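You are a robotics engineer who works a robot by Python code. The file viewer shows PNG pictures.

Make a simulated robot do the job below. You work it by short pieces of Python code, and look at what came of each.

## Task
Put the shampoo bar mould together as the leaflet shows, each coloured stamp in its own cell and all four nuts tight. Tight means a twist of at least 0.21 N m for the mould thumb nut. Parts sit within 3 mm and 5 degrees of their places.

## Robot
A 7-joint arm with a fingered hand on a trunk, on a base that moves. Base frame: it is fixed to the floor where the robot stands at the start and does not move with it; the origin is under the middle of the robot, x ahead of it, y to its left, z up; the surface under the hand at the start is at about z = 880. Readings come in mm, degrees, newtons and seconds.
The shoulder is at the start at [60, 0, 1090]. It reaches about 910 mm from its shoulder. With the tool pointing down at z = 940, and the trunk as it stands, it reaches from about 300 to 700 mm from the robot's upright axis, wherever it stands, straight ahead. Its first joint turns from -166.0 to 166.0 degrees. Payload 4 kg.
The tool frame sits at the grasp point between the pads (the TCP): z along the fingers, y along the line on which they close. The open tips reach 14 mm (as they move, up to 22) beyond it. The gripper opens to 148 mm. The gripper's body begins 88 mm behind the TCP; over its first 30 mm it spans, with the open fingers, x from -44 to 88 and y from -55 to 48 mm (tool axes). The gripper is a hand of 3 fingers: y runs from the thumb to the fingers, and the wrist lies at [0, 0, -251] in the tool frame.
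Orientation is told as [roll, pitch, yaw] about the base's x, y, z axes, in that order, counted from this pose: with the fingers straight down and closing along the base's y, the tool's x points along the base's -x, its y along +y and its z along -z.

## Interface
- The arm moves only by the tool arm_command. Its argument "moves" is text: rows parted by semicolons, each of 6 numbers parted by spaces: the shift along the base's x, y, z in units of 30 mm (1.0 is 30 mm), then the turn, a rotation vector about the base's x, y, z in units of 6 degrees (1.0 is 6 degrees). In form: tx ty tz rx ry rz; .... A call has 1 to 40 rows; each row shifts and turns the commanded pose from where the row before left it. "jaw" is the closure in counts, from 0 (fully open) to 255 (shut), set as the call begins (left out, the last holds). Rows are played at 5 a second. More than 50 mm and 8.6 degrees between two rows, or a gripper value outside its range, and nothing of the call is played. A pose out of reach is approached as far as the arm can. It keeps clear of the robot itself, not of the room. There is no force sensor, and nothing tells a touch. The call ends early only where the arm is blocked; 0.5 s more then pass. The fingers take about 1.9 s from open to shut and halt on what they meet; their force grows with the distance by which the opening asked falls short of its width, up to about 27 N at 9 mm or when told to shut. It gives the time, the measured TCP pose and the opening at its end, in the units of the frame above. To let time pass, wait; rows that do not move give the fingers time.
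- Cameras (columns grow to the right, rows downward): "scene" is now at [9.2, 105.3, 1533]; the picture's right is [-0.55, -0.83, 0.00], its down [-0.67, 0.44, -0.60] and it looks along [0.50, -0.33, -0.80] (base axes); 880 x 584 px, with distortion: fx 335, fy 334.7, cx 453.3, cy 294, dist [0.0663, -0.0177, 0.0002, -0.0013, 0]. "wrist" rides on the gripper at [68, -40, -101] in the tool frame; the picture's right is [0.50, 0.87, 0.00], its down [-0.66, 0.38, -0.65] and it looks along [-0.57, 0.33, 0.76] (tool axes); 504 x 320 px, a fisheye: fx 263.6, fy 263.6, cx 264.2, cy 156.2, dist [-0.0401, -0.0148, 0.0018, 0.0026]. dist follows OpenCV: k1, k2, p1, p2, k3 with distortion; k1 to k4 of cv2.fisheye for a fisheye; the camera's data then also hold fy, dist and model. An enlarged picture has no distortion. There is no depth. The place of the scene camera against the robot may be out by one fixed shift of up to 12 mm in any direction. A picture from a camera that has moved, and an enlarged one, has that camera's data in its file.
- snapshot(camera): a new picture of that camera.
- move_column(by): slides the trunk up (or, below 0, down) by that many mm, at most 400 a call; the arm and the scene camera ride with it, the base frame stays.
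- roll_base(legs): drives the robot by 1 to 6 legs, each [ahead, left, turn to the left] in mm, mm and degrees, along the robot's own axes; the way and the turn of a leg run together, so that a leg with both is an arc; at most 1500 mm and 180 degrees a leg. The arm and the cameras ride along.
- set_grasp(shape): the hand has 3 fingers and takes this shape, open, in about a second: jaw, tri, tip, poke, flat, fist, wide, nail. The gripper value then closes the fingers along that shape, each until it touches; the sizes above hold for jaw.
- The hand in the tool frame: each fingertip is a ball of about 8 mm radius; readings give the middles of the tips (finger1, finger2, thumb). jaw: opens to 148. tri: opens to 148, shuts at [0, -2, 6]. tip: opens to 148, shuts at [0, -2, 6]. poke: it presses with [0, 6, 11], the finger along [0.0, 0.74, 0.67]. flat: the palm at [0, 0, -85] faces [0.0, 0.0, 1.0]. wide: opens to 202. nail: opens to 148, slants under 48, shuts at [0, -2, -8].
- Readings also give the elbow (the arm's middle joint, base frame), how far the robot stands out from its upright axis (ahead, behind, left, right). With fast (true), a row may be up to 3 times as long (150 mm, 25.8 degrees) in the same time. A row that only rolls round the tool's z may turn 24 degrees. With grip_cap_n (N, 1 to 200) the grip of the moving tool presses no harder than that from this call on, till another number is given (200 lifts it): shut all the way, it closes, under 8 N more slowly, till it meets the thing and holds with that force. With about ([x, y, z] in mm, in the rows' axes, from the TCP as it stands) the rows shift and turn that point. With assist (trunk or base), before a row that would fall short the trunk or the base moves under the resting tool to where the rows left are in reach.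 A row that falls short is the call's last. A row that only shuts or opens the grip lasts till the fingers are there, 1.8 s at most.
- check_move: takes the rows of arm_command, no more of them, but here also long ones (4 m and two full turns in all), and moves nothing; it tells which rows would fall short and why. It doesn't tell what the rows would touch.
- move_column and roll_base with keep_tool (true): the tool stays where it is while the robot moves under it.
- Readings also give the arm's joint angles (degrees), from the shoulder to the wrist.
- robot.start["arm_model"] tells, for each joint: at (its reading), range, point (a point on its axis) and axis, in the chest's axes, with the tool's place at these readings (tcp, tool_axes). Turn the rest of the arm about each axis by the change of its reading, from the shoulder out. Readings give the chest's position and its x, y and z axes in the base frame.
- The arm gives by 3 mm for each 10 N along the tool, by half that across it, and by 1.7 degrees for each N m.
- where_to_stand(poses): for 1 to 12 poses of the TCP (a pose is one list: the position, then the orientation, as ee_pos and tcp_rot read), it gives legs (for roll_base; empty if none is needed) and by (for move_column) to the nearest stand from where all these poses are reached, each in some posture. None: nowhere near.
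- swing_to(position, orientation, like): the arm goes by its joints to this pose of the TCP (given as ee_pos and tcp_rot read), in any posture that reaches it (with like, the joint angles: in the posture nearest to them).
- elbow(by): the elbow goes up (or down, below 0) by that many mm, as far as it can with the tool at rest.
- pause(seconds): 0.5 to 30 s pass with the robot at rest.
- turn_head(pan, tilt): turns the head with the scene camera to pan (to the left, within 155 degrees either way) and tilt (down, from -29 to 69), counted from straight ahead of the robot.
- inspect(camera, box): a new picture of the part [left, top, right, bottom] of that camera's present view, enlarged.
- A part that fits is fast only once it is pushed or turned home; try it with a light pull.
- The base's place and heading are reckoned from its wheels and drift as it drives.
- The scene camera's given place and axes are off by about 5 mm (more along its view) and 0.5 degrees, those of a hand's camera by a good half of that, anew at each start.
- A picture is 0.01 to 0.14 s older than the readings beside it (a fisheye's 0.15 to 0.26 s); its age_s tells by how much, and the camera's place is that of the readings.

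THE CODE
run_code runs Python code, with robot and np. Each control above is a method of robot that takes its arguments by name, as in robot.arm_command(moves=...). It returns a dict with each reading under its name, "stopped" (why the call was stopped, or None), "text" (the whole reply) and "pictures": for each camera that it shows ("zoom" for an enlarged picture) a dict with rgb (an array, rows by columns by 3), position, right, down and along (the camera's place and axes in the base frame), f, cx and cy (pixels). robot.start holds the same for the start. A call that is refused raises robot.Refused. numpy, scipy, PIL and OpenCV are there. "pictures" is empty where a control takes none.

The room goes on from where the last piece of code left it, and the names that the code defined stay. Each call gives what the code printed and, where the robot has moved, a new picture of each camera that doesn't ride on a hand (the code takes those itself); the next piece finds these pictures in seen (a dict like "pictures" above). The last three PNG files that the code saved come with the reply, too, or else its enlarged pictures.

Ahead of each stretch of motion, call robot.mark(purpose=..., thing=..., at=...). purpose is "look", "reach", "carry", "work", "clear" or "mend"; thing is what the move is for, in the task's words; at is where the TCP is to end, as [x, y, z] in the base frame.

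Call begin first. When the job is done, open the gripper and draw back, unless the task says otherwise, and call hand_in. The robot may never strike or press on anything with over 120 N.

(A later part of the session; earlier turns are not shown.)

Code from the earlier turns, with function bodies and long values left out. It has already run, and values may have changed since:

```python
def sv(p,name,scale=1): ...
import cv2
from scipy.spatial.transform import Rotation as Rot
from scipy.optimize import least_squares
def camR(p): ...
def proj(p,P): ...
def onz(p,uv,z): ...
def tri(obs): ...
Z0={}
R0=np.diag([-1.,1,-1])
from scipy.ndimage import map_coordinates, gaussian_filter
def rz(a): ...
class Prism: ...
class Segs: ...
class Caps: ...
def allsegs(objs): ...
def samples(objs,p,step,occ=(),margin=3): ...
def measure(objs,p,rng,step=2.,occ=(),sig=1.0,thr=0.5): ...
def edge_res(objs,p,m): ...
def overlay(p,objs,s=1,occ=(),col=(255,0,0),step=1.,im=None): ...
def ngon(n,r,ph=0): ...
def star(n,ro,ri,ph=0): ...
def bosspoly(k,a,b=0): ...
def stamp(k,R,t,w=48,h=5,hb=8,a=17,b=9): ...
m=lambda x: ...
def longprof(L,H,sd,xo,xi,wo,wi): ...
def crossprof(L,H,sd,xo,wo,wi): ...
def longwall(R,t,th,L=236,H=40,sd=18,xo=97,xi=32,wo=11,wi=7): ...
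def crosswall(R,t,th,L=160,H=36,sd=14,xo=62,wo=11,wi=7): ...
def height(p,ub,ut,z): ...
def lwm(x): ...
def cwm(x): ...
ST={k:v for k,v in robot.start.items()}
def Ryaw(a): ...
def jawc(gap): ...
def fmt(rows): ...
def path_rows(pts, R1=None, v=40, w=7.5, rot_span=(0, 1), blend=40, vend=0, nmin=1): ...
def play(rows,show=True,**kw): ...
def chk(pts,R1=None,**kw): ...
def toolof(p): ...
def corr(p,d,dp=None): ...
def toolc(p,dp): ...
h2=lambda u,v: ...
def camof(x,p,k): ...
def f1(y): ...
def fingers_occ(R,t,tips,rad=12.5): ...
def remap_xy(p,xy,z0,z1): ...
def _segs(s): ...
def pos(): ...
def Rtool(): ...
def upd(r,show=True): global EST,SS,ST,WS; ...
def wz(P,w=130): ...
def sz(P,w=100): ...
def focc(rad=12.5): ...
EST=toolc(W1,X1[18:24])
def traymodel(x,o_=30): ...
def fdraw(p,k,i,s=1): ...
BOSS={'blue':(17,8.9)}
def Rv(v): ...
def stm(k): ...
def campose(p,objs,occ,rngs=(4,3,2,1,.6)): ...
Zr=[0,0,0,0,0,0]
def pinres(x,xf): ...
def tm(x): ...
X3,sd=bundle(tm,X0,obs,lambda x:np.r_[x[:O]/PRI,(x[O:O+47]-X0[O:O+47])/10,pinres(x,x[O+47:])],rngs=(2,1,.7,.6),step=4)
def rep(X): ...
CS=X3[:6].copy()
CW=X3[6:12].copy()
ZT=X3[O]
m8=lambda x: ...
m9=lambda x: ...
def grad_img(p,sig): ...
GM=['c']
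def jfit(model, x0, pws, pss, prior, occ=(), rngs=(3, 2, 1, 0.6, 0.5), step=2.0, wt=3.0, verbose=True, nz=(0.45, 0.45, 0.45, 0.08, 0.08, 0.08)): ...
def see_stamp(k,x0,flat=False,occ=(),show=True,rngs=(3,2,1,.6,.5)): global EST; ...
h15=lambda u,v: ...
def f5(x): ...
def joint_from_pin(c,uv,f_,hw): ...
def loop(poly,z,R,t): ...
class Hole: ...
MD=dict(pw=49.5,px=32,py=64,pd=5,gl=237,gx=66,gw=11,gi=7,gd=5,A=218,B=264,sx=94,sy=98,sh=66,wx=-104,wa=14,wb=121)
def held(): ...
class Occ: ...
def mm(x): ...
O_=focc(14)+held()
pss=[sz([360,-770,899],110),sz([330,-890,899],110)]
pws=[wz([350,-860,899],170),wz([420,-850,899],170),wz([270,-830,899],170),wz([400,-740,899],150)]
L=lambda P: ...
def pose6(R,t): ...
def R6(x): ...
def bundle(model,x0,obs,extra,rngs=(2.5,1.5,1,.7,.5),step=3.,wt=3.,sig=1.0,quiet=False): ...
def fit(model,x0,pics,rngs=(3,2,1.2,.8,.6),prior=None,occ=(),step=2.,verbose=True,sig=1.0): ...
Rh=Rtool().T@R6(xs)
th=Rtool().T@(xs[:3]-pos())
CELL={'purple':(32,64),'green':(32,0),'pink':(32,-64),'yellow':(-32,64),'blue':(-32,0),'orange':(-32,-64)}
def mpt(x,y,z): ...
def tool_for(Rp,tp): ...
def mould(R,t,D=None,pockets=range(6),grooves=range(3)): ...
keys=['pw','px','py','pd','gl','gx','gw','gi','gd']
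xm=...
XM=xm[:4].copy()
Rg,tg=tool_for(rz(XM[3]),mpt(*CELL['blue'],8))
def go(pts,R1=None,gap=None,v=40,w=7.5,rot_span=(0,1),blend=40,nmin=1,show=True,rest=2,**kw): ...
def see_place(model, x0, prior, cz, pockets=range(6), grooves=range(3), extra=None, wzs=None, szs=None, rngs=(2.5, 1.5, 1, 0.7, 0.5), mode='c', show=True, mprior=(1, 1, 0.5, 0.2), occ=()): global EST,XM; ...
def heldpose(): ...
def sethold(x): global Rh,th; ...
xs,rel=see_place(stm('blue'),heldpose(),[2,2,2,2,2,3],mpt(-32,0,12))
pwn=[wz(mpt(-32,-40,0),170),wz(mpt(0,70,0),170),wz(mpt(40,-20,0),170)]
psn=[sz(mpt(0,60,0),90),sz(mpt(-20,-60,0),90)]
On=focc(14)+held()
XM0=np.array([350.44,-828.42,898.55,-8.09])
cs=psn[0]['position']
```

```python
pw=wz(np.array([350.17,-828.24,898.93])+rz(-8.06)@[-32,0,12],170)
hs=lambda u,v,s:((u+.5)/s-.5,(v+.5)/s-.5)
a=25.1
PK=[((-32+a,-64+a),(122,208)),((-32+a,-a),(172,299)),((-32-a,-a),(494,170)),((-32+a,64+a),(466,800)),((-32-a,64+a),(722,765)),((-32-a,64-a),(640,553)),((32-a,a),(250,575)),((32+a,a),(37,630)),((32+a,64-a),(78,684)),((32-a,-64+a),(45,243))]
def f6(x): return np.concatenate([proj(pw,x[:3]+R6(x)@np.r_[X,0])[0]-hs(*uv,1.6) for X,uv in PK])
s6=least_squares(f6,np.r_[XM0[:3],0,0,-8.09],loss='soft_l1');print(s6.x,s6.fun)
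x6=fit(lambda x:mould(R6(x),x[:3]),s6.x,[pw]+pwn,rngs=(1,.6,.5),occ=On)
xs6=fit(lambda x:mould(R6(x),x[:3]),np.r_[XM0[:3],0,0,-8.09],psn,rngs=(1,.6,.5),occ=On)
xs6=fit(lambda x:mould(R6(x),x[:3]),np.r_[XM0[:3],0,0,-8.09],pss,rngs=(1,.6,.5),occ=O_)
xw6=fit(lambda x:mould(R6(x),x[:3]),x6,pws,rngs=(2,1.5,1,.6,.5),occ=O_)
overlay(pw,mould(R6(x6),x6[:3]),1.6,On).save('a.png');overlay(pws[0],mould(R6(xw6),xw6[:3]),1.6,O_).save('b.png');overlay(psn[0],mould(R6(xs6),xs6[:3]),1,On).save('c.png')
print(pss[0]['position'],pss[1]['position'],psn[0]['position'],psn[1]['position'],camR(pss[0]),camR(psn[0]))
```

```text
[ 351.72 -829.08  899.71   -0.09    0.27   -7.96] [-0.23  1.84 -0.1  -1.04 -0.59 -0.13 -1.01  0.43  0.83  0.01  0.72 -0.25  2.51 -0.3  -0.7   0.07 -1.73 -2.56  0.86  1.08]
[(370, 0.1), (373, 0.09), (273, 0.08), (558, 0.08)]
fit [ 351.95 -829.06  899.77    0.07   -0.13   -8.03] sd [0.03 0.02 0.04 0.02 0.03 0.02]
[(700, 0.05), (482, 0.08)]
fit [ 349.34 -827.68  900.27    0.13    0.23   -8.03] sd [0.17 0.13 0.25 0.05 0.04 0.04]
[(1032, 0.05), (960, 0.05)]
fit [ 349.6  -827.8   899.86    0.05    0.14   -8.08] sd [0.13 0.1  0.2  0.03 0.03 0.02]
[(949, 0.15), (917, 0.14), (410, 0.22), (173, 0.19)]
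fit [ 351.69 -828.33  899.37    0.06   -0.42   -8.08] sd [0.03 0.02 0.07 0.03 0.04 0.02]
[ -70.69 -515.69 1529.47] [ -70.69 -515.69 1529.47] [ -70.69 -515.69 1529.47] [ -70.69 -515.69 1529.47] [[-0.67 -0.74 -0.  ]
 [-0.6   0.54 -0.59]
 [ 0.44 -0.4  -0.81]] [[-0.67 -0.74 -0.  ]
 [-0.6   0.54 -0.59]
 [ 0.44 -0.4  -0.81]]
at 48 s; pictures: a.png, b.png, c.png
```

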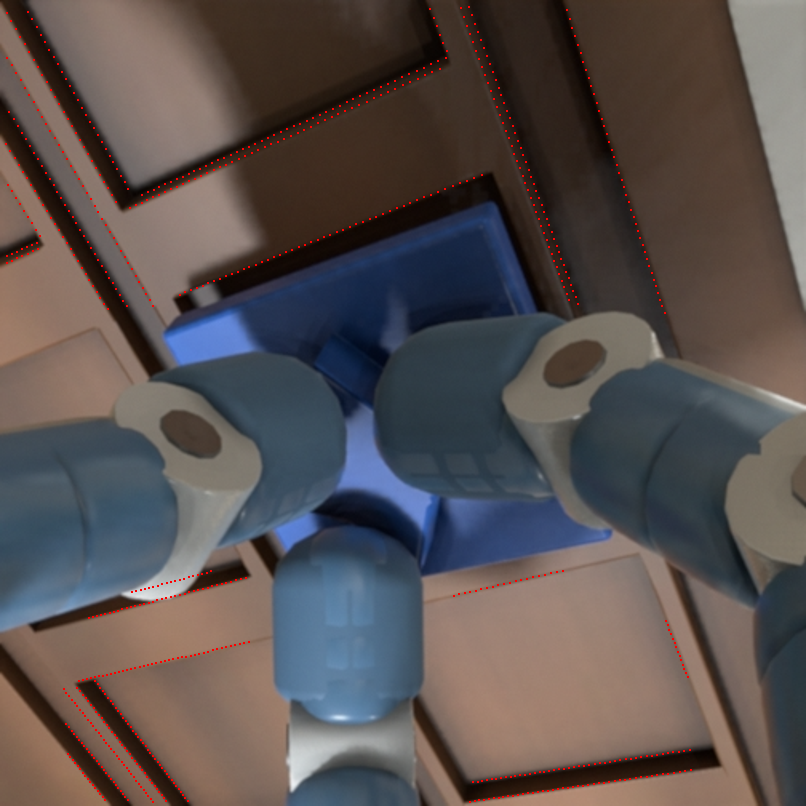

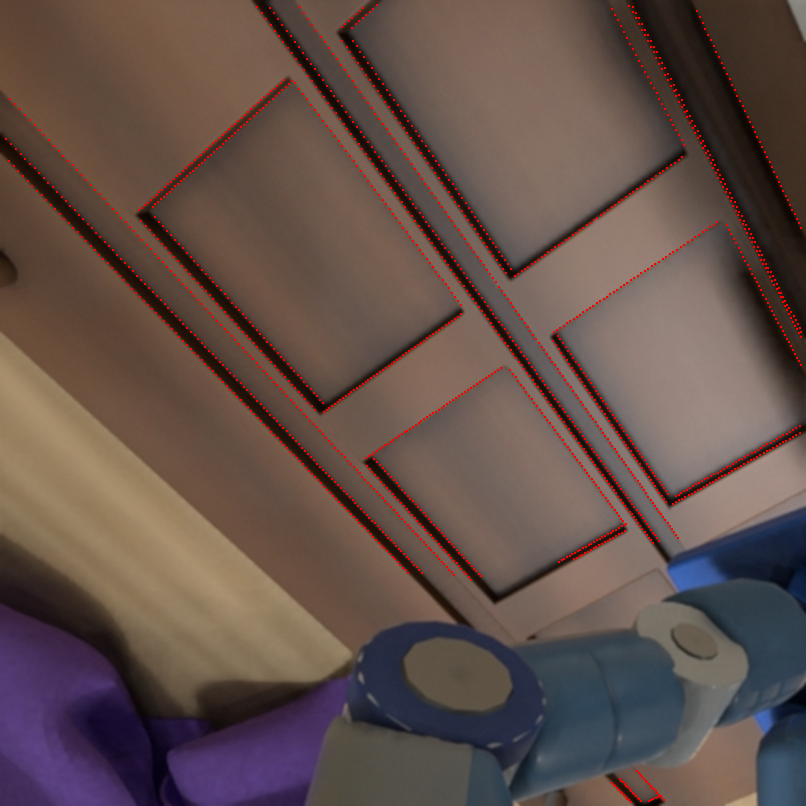

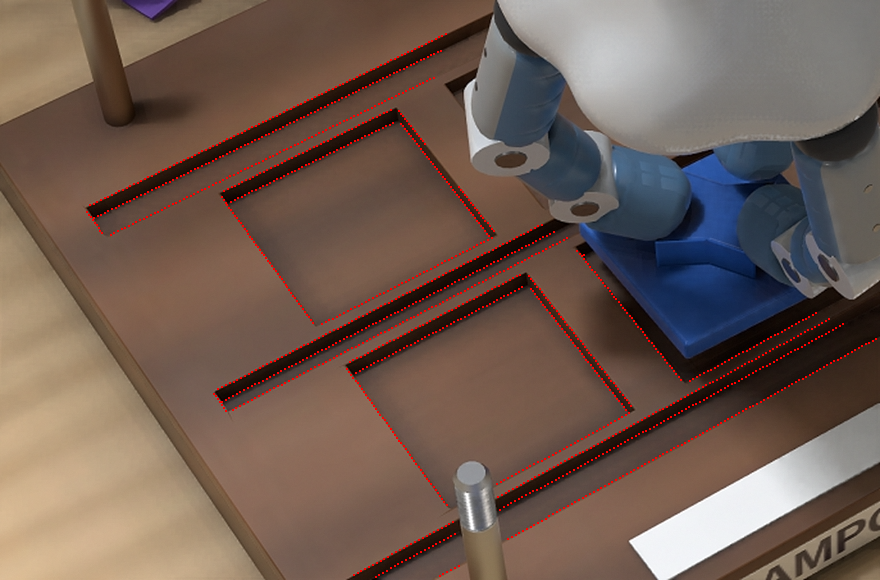

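```python
def coarse(objs,pics,occ,axes,span=5.,stp=.7,step=3.,sig=1.3):
    # best shift of the model (along the given axes) by edge strength
    S=allsegs(objs);data=[]
    for p in pics:
        I,T=samples(objs,p,step,occ)
        if len(I)<5: continue
        D=S[I,1]-S[I,0];X=S[I,0]+D*T[:,None];D/=np.linalg.norm(D,axis=1)[:,None];uv=proj(p,X)
        tg=proj(p,X+D*.2)-uv;tg/=np.linalg.norm(tg,axis=1)[:,None]+1e-9;nr=np.c_[-tg[:,1],tg[:,0]]
        Jn=np.stack([((proj(p,X+np.array(a,float))-uv)*nr).sum(1) for a in axes],1)
        R=np.abs(Jn).sum(1).max()*span+3;ss=np.arange(-R,R,.5);G=grad_img(p,sig)
        Q=uv[:,None,:]+nr[:,None,:]*ss[None,:,None]
        prof=np.stack([map_coordinates(G[c],[Q[...,1],Q[...,0]],order=1,mode='nearest') for c in range(3)],-1)
        g=np.sqrt(np.minimum(np.linalg.norm(np.gradient(prof,axis=1),axis=2),6));data.append((Jn,g,R))
    gr=np.arange(-span,span+1e-6,stp);Gd=np.stack(np.meshgrid(*[gr]*len(axes),indexing='ij'),-1).reshape(-1,len(axes));sc=np.zeros(len(Gd))
    for Jn,g,R in data:
        idx=np.clip(np.round((Gd@Jn.T+R)/.5).astype(int),0,g.shape[1]-1);sc+=g[np.arange(len(Jn))[None,:],idx].sum(1)
    return Gd[sc.argmax()]@np.array(axes,float)
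EX,EY,EZ=np.eye(3)
ZM=899.85
def find_mould(ps,occ,extra=None,pockets=range(6),grooves=range(3),span=4.):
    global XM
    GM[0]='h';M=lambda x:mould(rz(x[3]),x[:3],None,pockets,grooves)+(extra(rz(x[3]),x[:3]) if extra else [])
    XM=XM.copy();XM[:3]+=coarse(M(XM),ps,occ,[EX,EY],span,.5)
    XM=fit(M,XM,ps,rngs=(1.5,1,.6,.5),prior=[5,5,.15,1],occ=occ,verbose=False,step=3);return M
def tie_hand(objs,pw,occ,span=3.5):
    d=-coarse(objs,pw,occ,[EX,EY,EZ],span,.5);x0=np.r_[d,0,0,0]
    x,sd=bundle(lambda x:objs,x0,[((lambda x,q=q:corr(q,CW,x)),occ) for q in pw],lambda x:x/[3,3,2,.15,.15,.15],rngs=(1.2,.8,.6,.5),step=2.5,quiet=True);return x
def see_place(model,x0,prior,cz,pockets=range(6),grooves=range(3),extra=None,wzs=None,szs=None,rngs=(2,1.5,1,.7,.5),mode='c',show=True,occ=(),span=3.):
    global EST,XM,LAST
    pw=[wz(P,w) for P,w in (wzs or [(cz,180)])];ps=[sz(P,w) for P,w in (szs or [(cz,60)])];O_=focc(13.5)+list(occ);t0=pos()
    pm=[sz(mpt(0,55,0),105),sz(mpt(0,-55,0),105)]
    Oh=O_+model(x0);M=find_mould(pm,Oh,extra,pockets,grooves);fixed=M(XM)
    dp=tie_hand(fixed,pw+[wz(cz+rz(XM[3])@[45,0,0],170),wz(cz+rz(XM[3])@[-45,0,0],170)],Oh);EST=toolc(WS,dp);O_=focc(13.5)+list(occ)
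    GM[0]=mode;x0=np.array(x0,float);x0[:3]+=pos()-t0;pw=[corr(p,CW,dp) for p in pw]
    Of=O_+[o for o in fixed if isinstance(o,(Prism,Caps))]
    if span: x0[:3]+=coarse(model(x0),pw+ps,Of,[EX,EY,EZ],span,.5,1.5)
    x=fit(model,x0,pw+ps,rngs,prior,Of,step=1.2);rel=pose6(rz(-XM[3])@R6(x),rz(-XM[3])@(x[:3]-XM[:3]));print('mould',XM,'hand',dp,'\nin mould frame',rel)
    if show: overlay(pw[0],model(x)+fixed,1.6,O_).save('a.png');overlay(ps[0],model(x)+fixed,1,O_,step=1.2).save('b.png')
    LAST=(pw,ps,fixed,O_)
    return x,rel
XM=np.array([349.6,-827.8,ZM,-8.07]);EST=toolof(WS)
xs,rel=see_place(stm('blue'),np.r_[heldpose()[:3],0,0,-8],[3,3,3,2,2,3],mpt(-32,0,12));sethold(xs)
print(((pos()+np.array(ST['fingertips'])@Rtool().T-xs[:3])@R6(xs)).round(1))
```

```text
[(93, 0.05), (133, 0.16)]
fit [ 317.31 -823.32  906.39    1.69    2.38   -8.11] sd [0.13 0.08 0.1  0.4  0.44 0.14]
mould [ 349.75 -827.94  899.7    -8.07] hand [-2.12  1.19  0.06 -0.1   0.13 -0.06] 
in mould frame [-32.77   0.02   6.69   1.34   2.6   -0.04]
[[-15.3  -7.2  24.2]
 [  5.3  12.3  25.3]
 [  0.9 -13.   30.5]]
at 51 s; pictures: a.png, b.png
```

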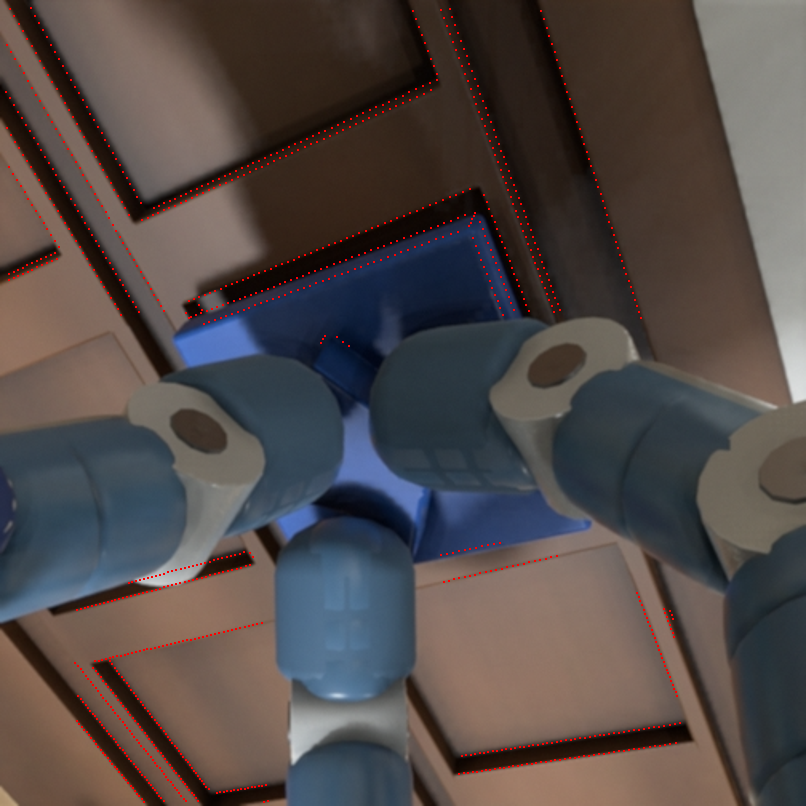

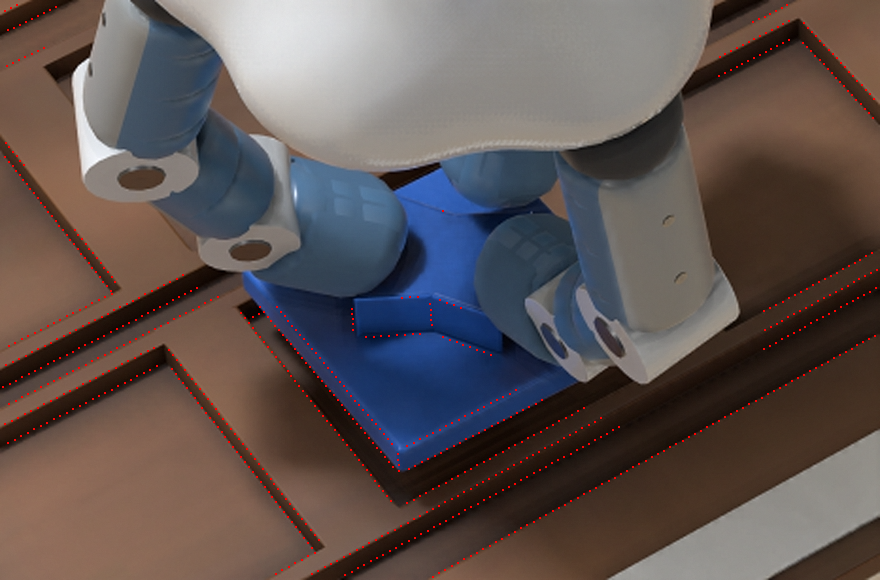

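```python
def raster(objs,p):
    H,W=p['rgb'].shape[:2];m=np.zeros((H,W),np.uint8)
    for o in objs:
        if not isinstance(o,Prism): continue
        n=len(o.poly);A=np.c_[o.poly,np.full(n,o.z0)]@o.R.T+o.t;B=np.c_[o.poly,np.full(n,o.z1)]@o.R.T+o.t
        if min(((A-p['position'])@p['along']).min(),((B-p['position'])@p['along']).min())<5: continue
        a=np.round(proj(p,A)*8).clip(-1e6,1e6).astype(np.int32);b=np.round(proj(p,B)*8).clip(-1e6,1e6).astype(np.int32)
        cv2.fillPoly(m,[a],1,shift=3);cv2.fillPoly(m,[b],1,shift=3)
        for i in range(n): cv2.fillPoly(m,[np.array([a[i],a[(i+1)%n],b[(i+1)%n],b[i]])],1,shift=3)
    return m
COL={'blue':(-.6,-.2,.8),'green':(-.5,.8,-.3),'purple':(.1,-.75,.65),'pink':(.55,-.8,.25),'yellow':(.35,.45,-.8),'orange':(.75,-.1,-.65)}
def chroma(p,k,sig):
    p=p.get('raw',p);key=('k',k,sig)
    if key not in p:
        im=p['rgb'].astype(np.float32);im=np.stack([gaussian_filter(im[...,c],sig) for c in range(3)],-1)
        p[key]=(im@np.array(COL[k],np.float32))/(im.mean(2)*.5+60)*100
    return p[key]
_measure0=measure
SIL=[None]
def measure(objs,p,rng,step=2.,occ=(),sig=1.0,thr=0.5):
    m=_measure0(objs,p,rng,step,occ,sig,thr)
    if SIL[0] is None: return m
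    I,T=samples(objs,p,step,occ);S=allsegs(objs)
    if len(I)==0: return m
    D=S[I,1]-S[I,0];X=S[I,0]+D*T[:,None];D/=np.linalg.norm(D,axis=1)[:,None]
    uv=proj(p,X);tg=proj(p,X+D*.2)-uv;tg/=np.linalg.norm(tg,axis=1)[:,None]+1e-9;nr=np.c_[-tg[:,1],tg[:,0]]
    M=raster(objs,p);at=lambda Q:map_coordinates(M,[Q[:,1],Q[:,0]],order=0,mode='nearest').astype(int)
    side=at(uv+nr*2.2)-at(uv-nr*2.2);sil=side!=0
    keyset={(i,round(t,5)) for i,t in zip(I[sil],T[sil])};keep=np.array([(i,round(t,5)) not in keyset for i,t in zip(m[0],m[1])],bool)
    I,T,X,uv,tg,nr=I[sil],T[sil],X[sil],uv[sil],tg[sil],nr[sil]*side[sil,None]
    if len(I)==0: return m
    ppm=p['f']/np.linalg.norm(X-p['position'],axis=1);R=max(3.,max(rng,1.2)*np.median(ppm));ss=np.arange(-R-1,R+1.01,.5);C=chroma(p,SIL[0],sig);prof=0
    for k in (-1.5,0,1.5):
        Q=uv[:,None,:]+nr[:,None,:]*ss[None,:,None]+(tg*k)[:,None,:];prof=prof+map_coordinates(C,[Q[...,1],Q[...,0]],order=1,mode='nearest')/3
    g=prof[:,2:]-prof[:,:-2];s2=ss[1:-1];j=(g*np.exp(-.5*(s2/(R*1.2))**2)).argmax(1).clip(1,g.shape[1]-2);n=np.arange(len(j))
    a,b,c=g[n,j-1],g[n,j],g[n,j+1];off=s2[j]+.5*np.clip(.5*(a-c)/(a-2*b+c-1e-9),-1,1);ok=(b>1.2)&(b>=a)&(b>=c);w=np.sqrt(np.clip(b/4,0,1))/ppm*1.3
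    return tuple(np.concatenate([u[keep]*(0.6 if i==4 else 1) if i==4 else u[keep],v[ok]]) for i,(u,v) in enumerate(zip(m,(I,T,uv+nr*off[:,None],nr,w))))
pw,ps,fixed,O_=LAST;SIL[0]='blue';GM[0]='h'
x=fit(stm('blue'),xs,pw+ps,(2,1.5,1,.7,.5),[3,3,3,2,2,3],focc(11.5),step=1.)
print(pose6(rz(-XM[3])@R6(x),rz(-XM[3])@(x[:3]-XM[:3])))
xf=fit(lambda x:stamp('blue',R6(x),x[:3],*x[6:]),np.r_[x,48.3,5.7,9,17.2,9],pw+ps,(1,.7,.5),[3,3,3,2,2,3,1,1,1,1,1],focc(11.5),step=1.)
overlay(pw[0],stm('blue')(x),2,focc(11.5)).save('a.png');overlay(ps[0],stm('blue')(x),1.3,focc(11.5)).save('b.png');SIL[0]=None
```

```text
[(142, 0.05), (188, 0.15)]
fit [ 316.53 -822.96  906.65    3.66    3.29   -8.21] sd [0.1  0.05 0.1  0.3  0.33 0.12]
[-33.59   0.26   6.95   3.16   3.77  -0.15]
[(149, 0.09), (201, 0.06)]
fit [ 316.9  -823.09  906.45    3.1     2.9    -8.02   48.23    6.41    8.48   16.88    9.34] sd [0.1  0.06 0.17 0.36 0.3  0.12 0.1  0.15 0.22 0.2  0.22]
at 51 s; pictures: a.png, b.png
```

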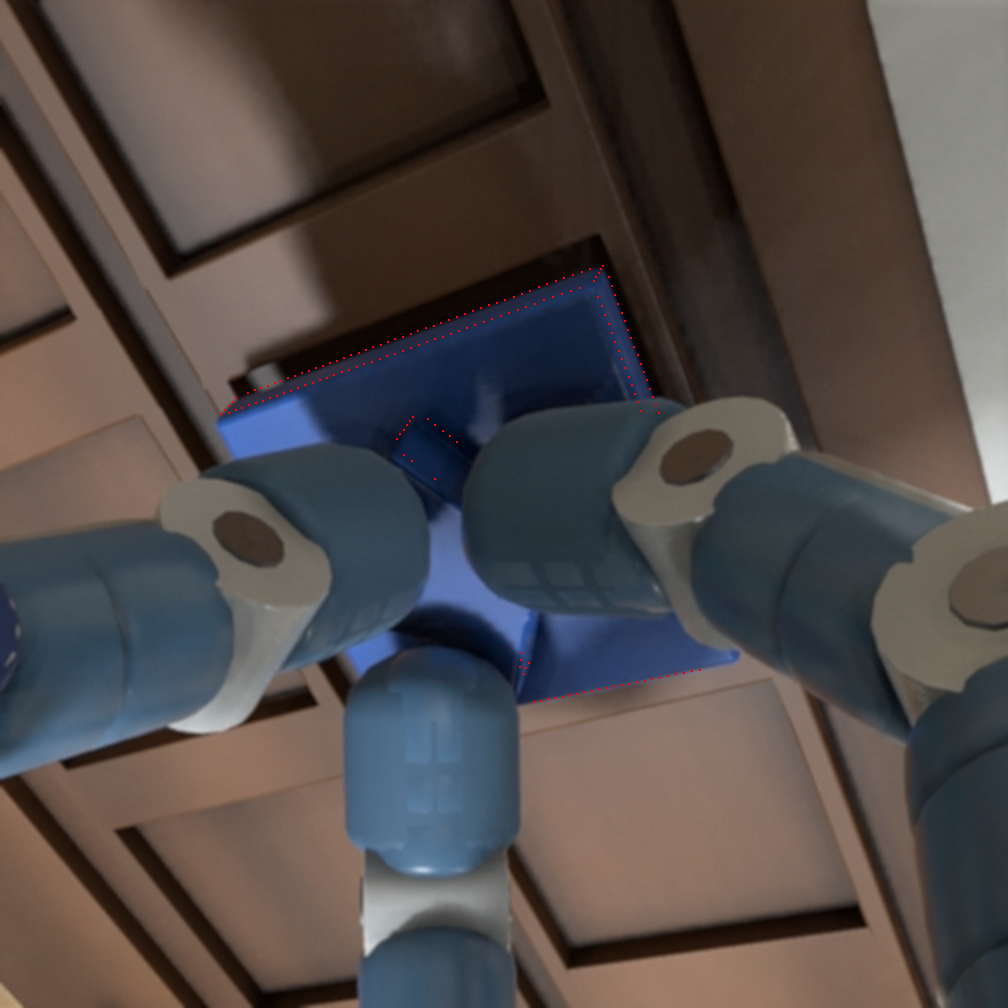

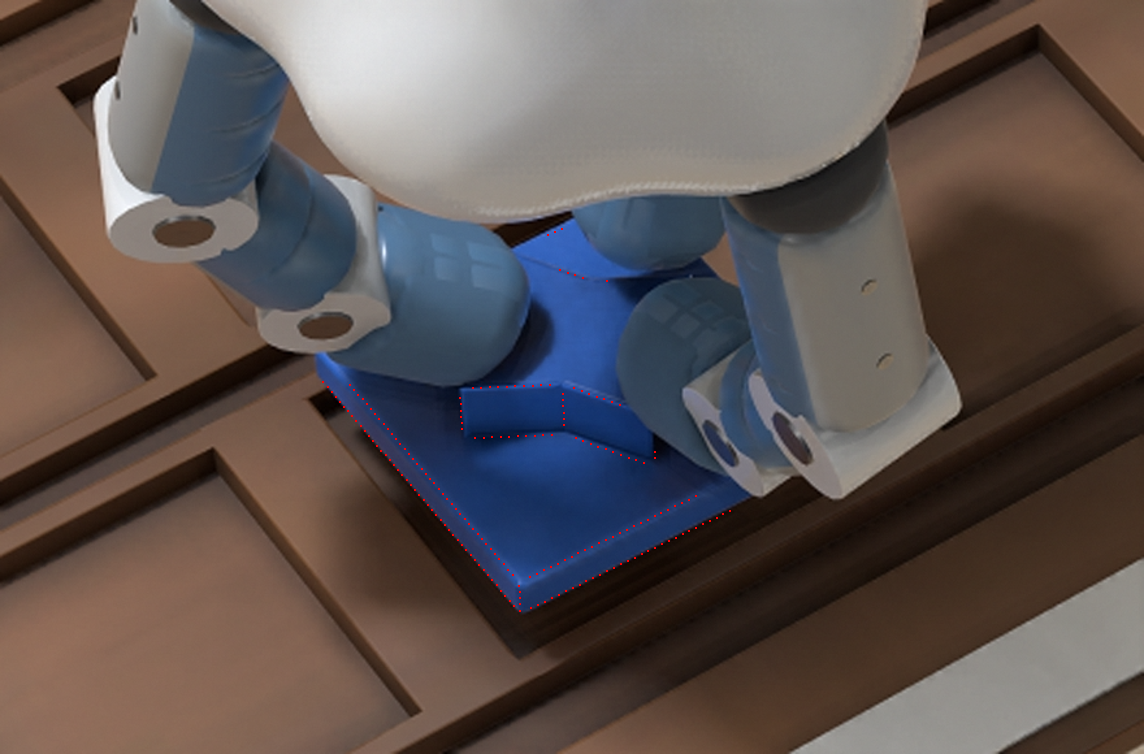

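```python
DIM=dict(w=48.2,h=6.0,hb=8.7);BOSS['blue']=(17,9.1)
xs=xf[:6].copy();sethold(xs)
def rows_to(poses):
    rows=[];R=Rtool();t=pos()
    for R1,t1 in poses:
        rows.append(np.r_[t1-t,np.degrees(Rot.from_matrix(R1@R.T).as_rotvec())]);R,t=R1,t1
    return rows
def insert_rows(c,yaw,zs,nal=3):
    # align over the first nal heights, then go straight down
    x=heldpose();R1=rz(XM[3]+yaw);R0_=R6(x);rv=Rot.from_matrix(R1@R0_.T).as_rotvec();P=[]
    for i,z in enumerate(zs):
        g=min(1,(i+1)/nal);t=mpt(c[0],c[1],z);t[:2]=x[:2]+(t[:2]-x[:2])*g
        P.append(tool_for(Rot.from_rotvec(rv*g).as_matrix()@R0_,t))
    return rows_to(P)
rows=insert_rows(CELL['blue'],0,[6,5,3.5,2,0,-2,-3.5,-4.5]);print(np.array(rows))
play(rows+[Zr,Zr])
SIL[0]=None
def see_place(model,x0,prior,cz,pockets=range(6),grooves=range(3),extra=None,wzs=None,szs=None,rngs=(2,1.5,1,.7,.5),sil=None,show=True,occ=(),span=2.,frad=12):
    global EST,XM,LAST
    SIL[0]=None
    pw=[wz(P,w) for P,w in (wzs or [(cz,180)])];ps=[sz(P,w) for P,w in (szs or [(cz,60)])];O_=focc(13.5)+list(occ);t0=pos()
    pm=[sz(mpt(0,55,0),105),sz(mpt(0,-55,0),105)]
    Oh=O_+model(x0);M=find_mould(pm,Oh,extra,pockets,grooves);fixed=M(XM)
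    dp=tie_hand(fixed,pw+[wz(cz+rz(XM[3])@[45,0,0],170),wz(cz+rz(XM[3])@[-45,0,0],170)],Oh);EST=toolc(WS,dp);O_=focc(frad)+list(occ)
    x0=np.array(x0,float);x0[:3]+=pos()-t0;pw=[corr(p,CW,dp) for p in pw]
    Of=O_+[o for o in fixed if isinstance(o,(Prism,Caps))]+[Plate()]
    if span and not sil: x0[:3]+=coarse(model(x0),pw+ps,Of,[EX,EY,EZ],span,.5,1.5)
    SIL[0]=sil;x=fit(model,x0,pw+ps,rngs,prior,Of,step=1.2);SIL[0]=None
    rel=pose6(rz(-XM[3])@R6(x),rz(-XM[3])@(x[:3]-XM[:3]));print('mould',XM,'hand',dp,'\nin mould frame',rel)
    if show: overlay(pw[0],model(x)+fixed,1.6,O_,step=2).save('a.png');overlay(ps[0],model(x)+fixed,1,O_,step=2).save('b.png')
    LAST=(pw,ps,fixed,O_)
    return x,rel
class Plate:
    def hides(s,X,C): return X[:,2]<XM[2]-.3
xs,rel=see_place(stm('blue'),heldpose(),[3,3,3,2,2,3],mpt(-32,0,4),sil='blue')
```

```text
[[-0.1   0.41 -0.77 -1.03 -0.97 -0.02]
 [-0.1   0.41 -1.04 -1.03 -0.97 -0.02]
 [-0.1   0.41 -1.56 -1.03 -0.97 -0.02]
 [ 0.    0.   -1.5   0.    0.    0.  ]
 [ 0.    0.   -2.    0.    0.    0.  ]
 [ 0.    0.   -2.    0.    0.    0.  ]
 [ 0.    0.   -1.5   0.    0.    0.  ]
 [ 0.    0.   -1.    0.    0.    0.  ]]
t 54.9 pos [315.3, -825.1, 924.0] cam [ 314.42 -826.07  923.93] rot [-15.3, -6.3, 27.0] [-15.3   -6.17  27.  ] gap 21.7 tips [[12.0, 2.5, 2.7], [-16.0, 5.2, 3.9], [1.3, -12.2, 1.6]] 
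 q [-98.4, -36.7, -104.5, 131.5, -70.0, 43.4, -83.2] base [-89.3, -620.4, -8.5] chest [-89.6, -617.9, 1089.7] stop None
[(43, 0.1), (77, 0.05)]
fit [ 317.52 -822.49  894.31    0.69    1.1    -8.32] sd [0.24 0.1  0.32 0.76 0.61 0.27]
mould [ 349.86 -828.01  899.64   -8.06] hand [-1.42  2.07 -0.17 -0.07 -0.01  0.05] 
in mould frame [-32.8    0.92  -5.33   0.53   1.19  -0.25]
at 57 s; pictures: scene, a.png, b.png
```

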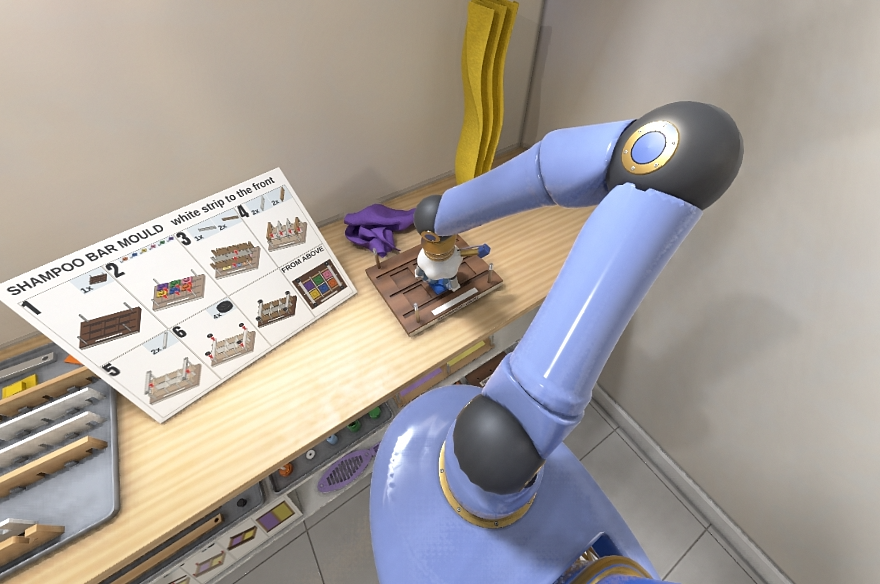

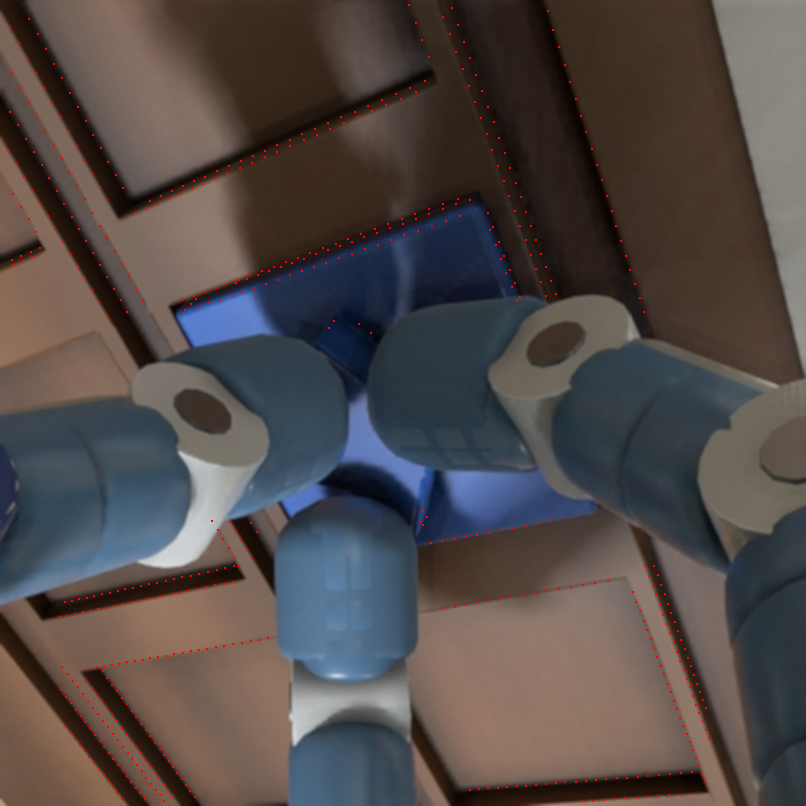

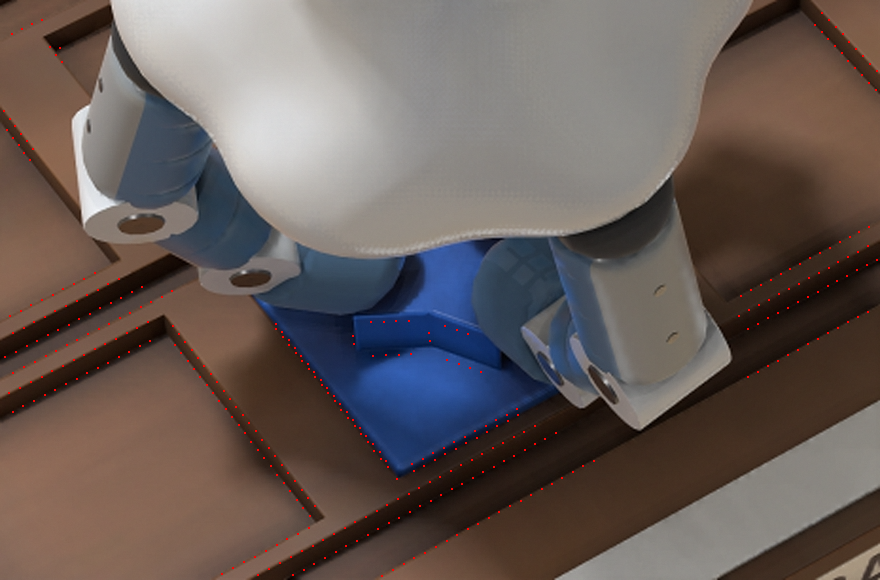

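```python
lf=corr(Z0['leaf'],CS);sc=corr(SS,CS)
TH=-8.3;NV=rz(TH)@EX;LV=rz(TH)@EY
nl=lambda P:np.array(P)@rz(TH)    # n (into the table), l (to the left), z
print('TL',nl(tri([(lf,(187,183)),(sc,(1,287))])[0]),'TR',nl(tri([(lf,(601,20)),(sc,(279,168))])[0]))
print('BL,BR,back',nl(onz(lf,[[302,560],[638,370],[171,433]],879.5)),nl(onz(sc,[[162,422],[357,292]],879.5)))
print('mould',nl(XM[:3]),'base',nl([*ST['robot x, y, heading'][:2],0]),'edge',nl(onz(sc,[[300,452],[500,327],[150,545]],879.5)))
GM[0]='h';PARTS={}
BOSS.update(purple=(13,0),green=(16,0),yellow=(15.5,0),orange=(14.5,0),pink=(16,11))
Z0['pk']=Z0['t1']
for k,key,uv,yaw in (('purple','pg',(375,126),-11),('green','pg',(467,381),-2),('yellow','yo',(241,372),-2),('orange','yo',(636,158),-38),('pink','t1',(232,113),-2)):
    p=corr(Z0[key],CS);c=onz(p,[uv],ZT+14.7)[0];SIL[0]=k
    mk=lambda x:stamp(k,rz(x[2]),[x[0],x[1],ZT],48.2,6,8.7,x[3],x[4])
    best=None
    for y_ in (yaw-6,yaw,yaw+6):
        x=fit(mk,[c[0],c[1],y_,*BOSS[k]],[p],(3,2,1.5,1,.6),[5,5,10,2,2],tm(X3),1.2,False)
        m_=measure(mk(x),p,1,1.2,tm(X3));e=np.mean(np.minimum(abs(edge_res(mk(x),p,m_)),.5))/len(m_[0])
        if best is None or e<best[0]: best=(e,x)
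    x=best[1];PARTS[k]=np.r_[x[:2],ZT,0,0,x[2]];BOSS[k]=tuple(x[3:]);print(k,x,nl([*x[:2],0]))
SIL[0]=None
ob=sum([stm(k)(PARTS[k]) for k in PARTS],[])
overlay(corr(Z0['t1'],CS),ob,1.3).save('a.png');overlay(corr(Z0['yo'],CS),ob,1,tm(X3)).save('b.png')
```

```text
TL [ 614.32 -160.62 1131.86] TR [ 678.44 -567.97 1141.4 ]
BL,BR,back [[ 452.11 -183.75  879.5 ]
 [ 524.26 -588.61  879.5 ]
 [ 637.6  -145.94  879.5 ]] [[ 457.69 -184.83  879.5 ]
 [ 536.66 -596.27  879.5 ]]
mould [ 465.72 -768.83  899.64] base [   1.19 -626.79    0.  ] edge [[ 266.22 -370.12  879.5 ]
 [ 267.62 -820.82  879.5 ]
 [ 267.56 -148.14  879.5 ]]
purple [596.66 131.74 -13.72  12.82   0.  ] [571.39 216.5    0.  ]
green [523.86 138.    -5.59  15.53   0.  ] [498.45 212.18   0.  ]
yellow [653.45 -76.21  -5.5   15.5    0.  ] [657.6   18.92   0.  ]
orange [ 666.58 -179.54  -51.93   13.74    0.  ] [685.52 -81.43   0.  ]
pink [737.01 188.02  -8.05  14.96  10.99] [702.15 292.45   0.  ]
at 57 s; pictures: a.png, b.png
```

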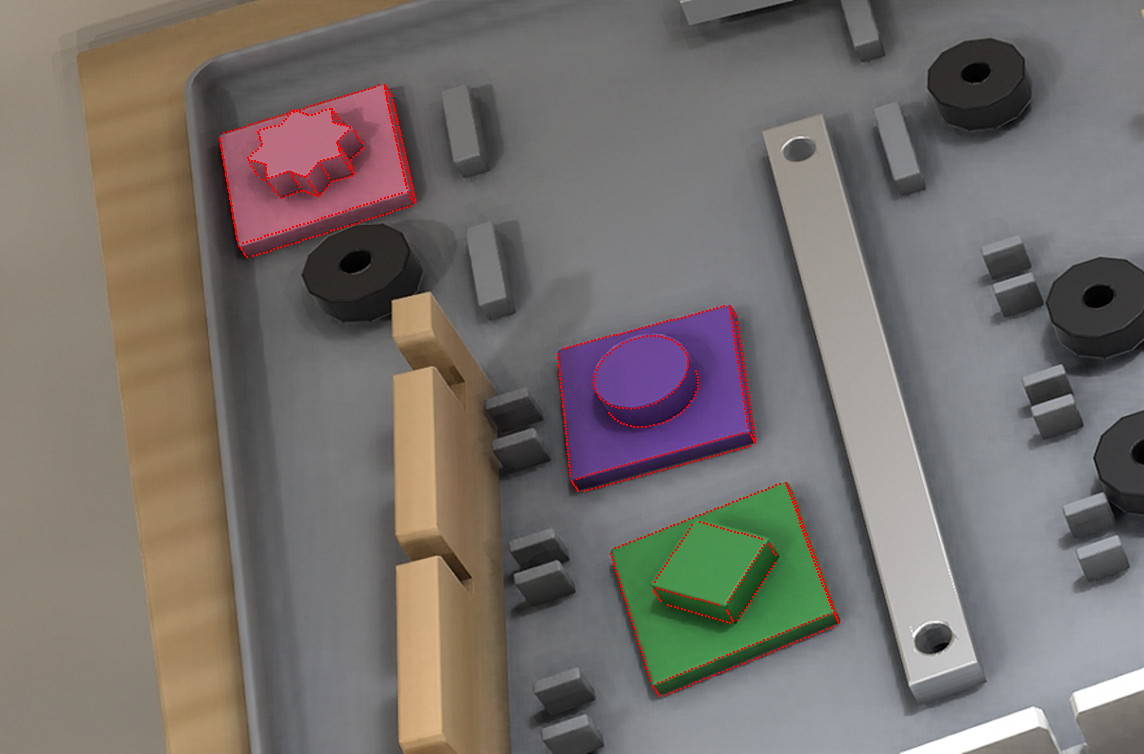

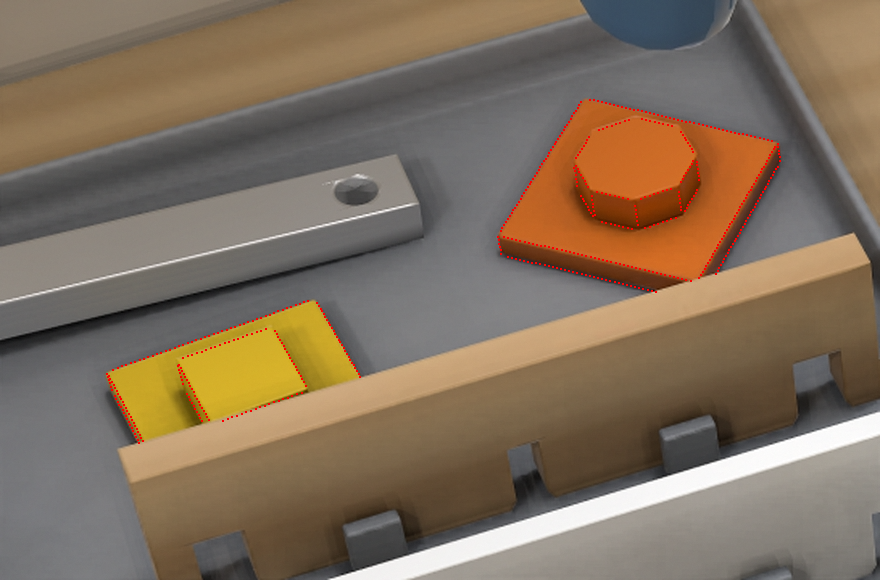

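```python
def W(n,l,z): return rz(TH)@np.array([n,l,z],float)
def basenl(): return nl([*ST['chest position'][:2],0])[:2]
tp=W(425,-745,1012)
robot.mark(purpose='clear',thing='blue stamp',at=list(map(float,tp)))
p0=pos()
rows=[Zr,[0,0,1.5,0,0,0]]+list(path_rows([p0+[0,0,60],tp],Ryaw(-15.5),v=22,w=7.5,rot_span=(.15,1)));rows[2]=np.array(rows[2])-[0,0,1.5,0,0,0]
play(rows+[Zr,Zr],jaw=jawc(36))
def check_cell(k,yaw=0):
    ps=sz(mpt(*CELL[k],0),50);SIL[0]=k;GM[0]='h'
    x=fit(lambda x:stm(k)([*mpt(x[0],x[1],x[2]),0,0,XM[3]+x[3]]),[*CELL[k],-5,yaw],[ps],(1.5,1,.6),[2,2,.3,3],focc(13)+[Plate()],1.);SIL[0]=None
    sv(ps,'a.png');return x
check_cell('blue')
```

```text
t 60.5 pos [316.2, -801.1, 1012.6] cam [ 314.35 -799.8  1013.6 ] rot [-0.3, -0.1, -15.4] [ -0.39  -0.05 -15.43] gap 37.6 tips [[23.0, 12.8, 5.7], [-23.3, 12.8, 6.1], [-0.3, -25.8, 6.0]] 
 q [-99.4, -33.0, -98.8, 113.3, -36.4, 65.9, -67.5] base [-89.3, -620.4, -8.5] chest [-89.7, -618.0, 1089.7] stop None
[(311, 0.08)]
fit [-32.42   0.28  -4.97   0.03] sd [0.21 0.13 0.29 0.13]
at 61 s; pictures: scene, a.png
```

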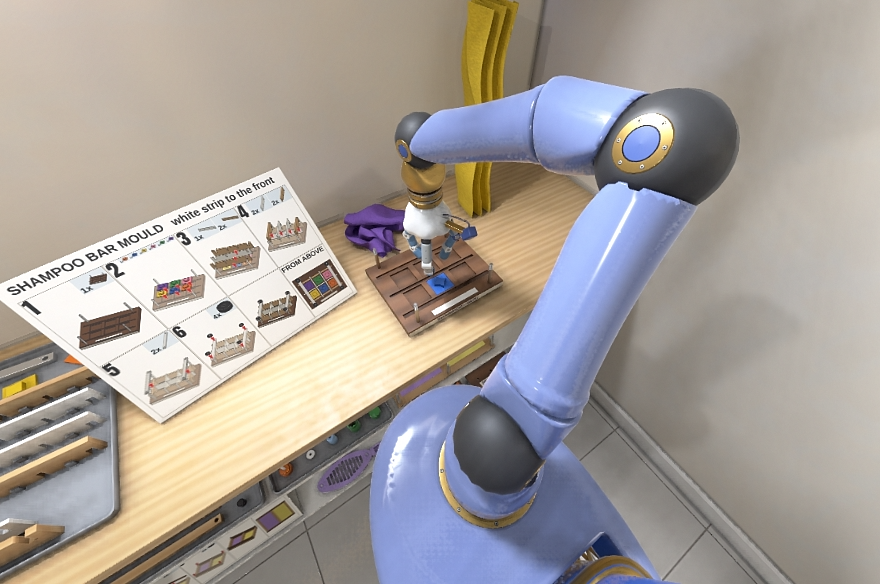

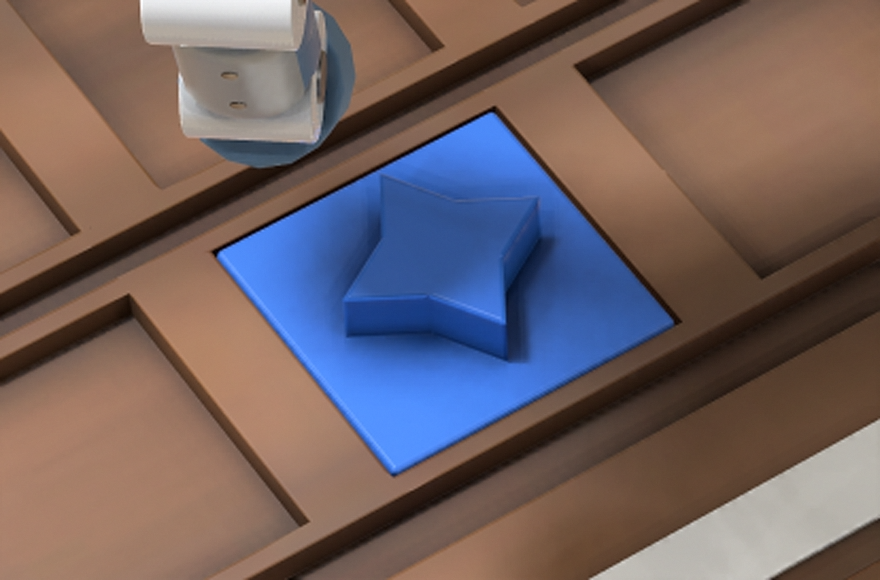

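```python
def drive(l,n=0.,show=True):
    x,y,h=ST['robot x, y, heading'];d=rz(-h)@(W(n,l,0)-[x,y,0]);r=robot.roll_base(legs=[[round(float(d[0]),1),round(float(d[1]),1),0]]);upd(r,show);return r
g=PARTS['purple'][:3]
robot.mark(purpose='reach',thing='purple stamp',at=list(map(float,g+[0,0,12])))
drive(120)
r=robot.set_grasp(shape='nail');upd(r)
go(g+[0,0,85],Ryaw(-15.5),gap=38,v=35,rest=4)
sv(WS,'a.png',2);Zn={'s':sz(pos()+[0,0,15],75)};sv(Zn['s'],'b.png');sv(sz(g,130),'c.png')
```

```text
t 65.6 pos [422.8, -66.1, 1013.5] cam [ 423.14  -65.39 1013.06] rot [-0.3, -0.1, -15.3] [ -0.24  -0.03 -15.31] gap 37.6 tips [[23.0, 12.8, 5.7], [-23.3, 12.8, 6.1], [-0.3, -25.8, 6.0]] 
 q [-99.4, -33.0, -98.8, 113.4, -36.5, 65.9, -67.4] base [17.6, 114.5, -8.7] chest [17.3, 115.7, 1089.9] stop None
t 66.5 pos [422.8, -66.5, 1013.5] cam [ 423.13  -65.78 1013.07] rot [-0.3, -0.1, -15.3] [ -0.23  -0.02 -15.32] gap 141.3 tips [[70.1, 39.7, 5.4], [-70.4, 40.2, 6.8], [-0.3, -81.0, 7.5]] 
 q [-99.4, -33.0, -98.8, 113.4, -36.5, 65.9, -67.4] base [17.6, 114.2, -8.7] chest [17.3, 115.3, 1089.9] stop None
t 69.9 pos [597.2, 131.3, 966.1] cam [598.26 133.1  966.57] rot [-0.3, -0.1, -15.4] [ -0.31   0.02 -15.4 ] gap 37.9 tips [[23.1, 13.3, -7.6], [-23.1, 13.8, -7.8], [-0.1, -27.5, -7.6]] 
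 q [-154.5, -50.3, -118.3, 84.8, -45.7, 72.4, -41.5] base [17.6, 114.2, -8.7] chest [17.4, 115.4, 1090.3] stop None
at 70 s; pictures: scene, a.png, b.png, c.png
```

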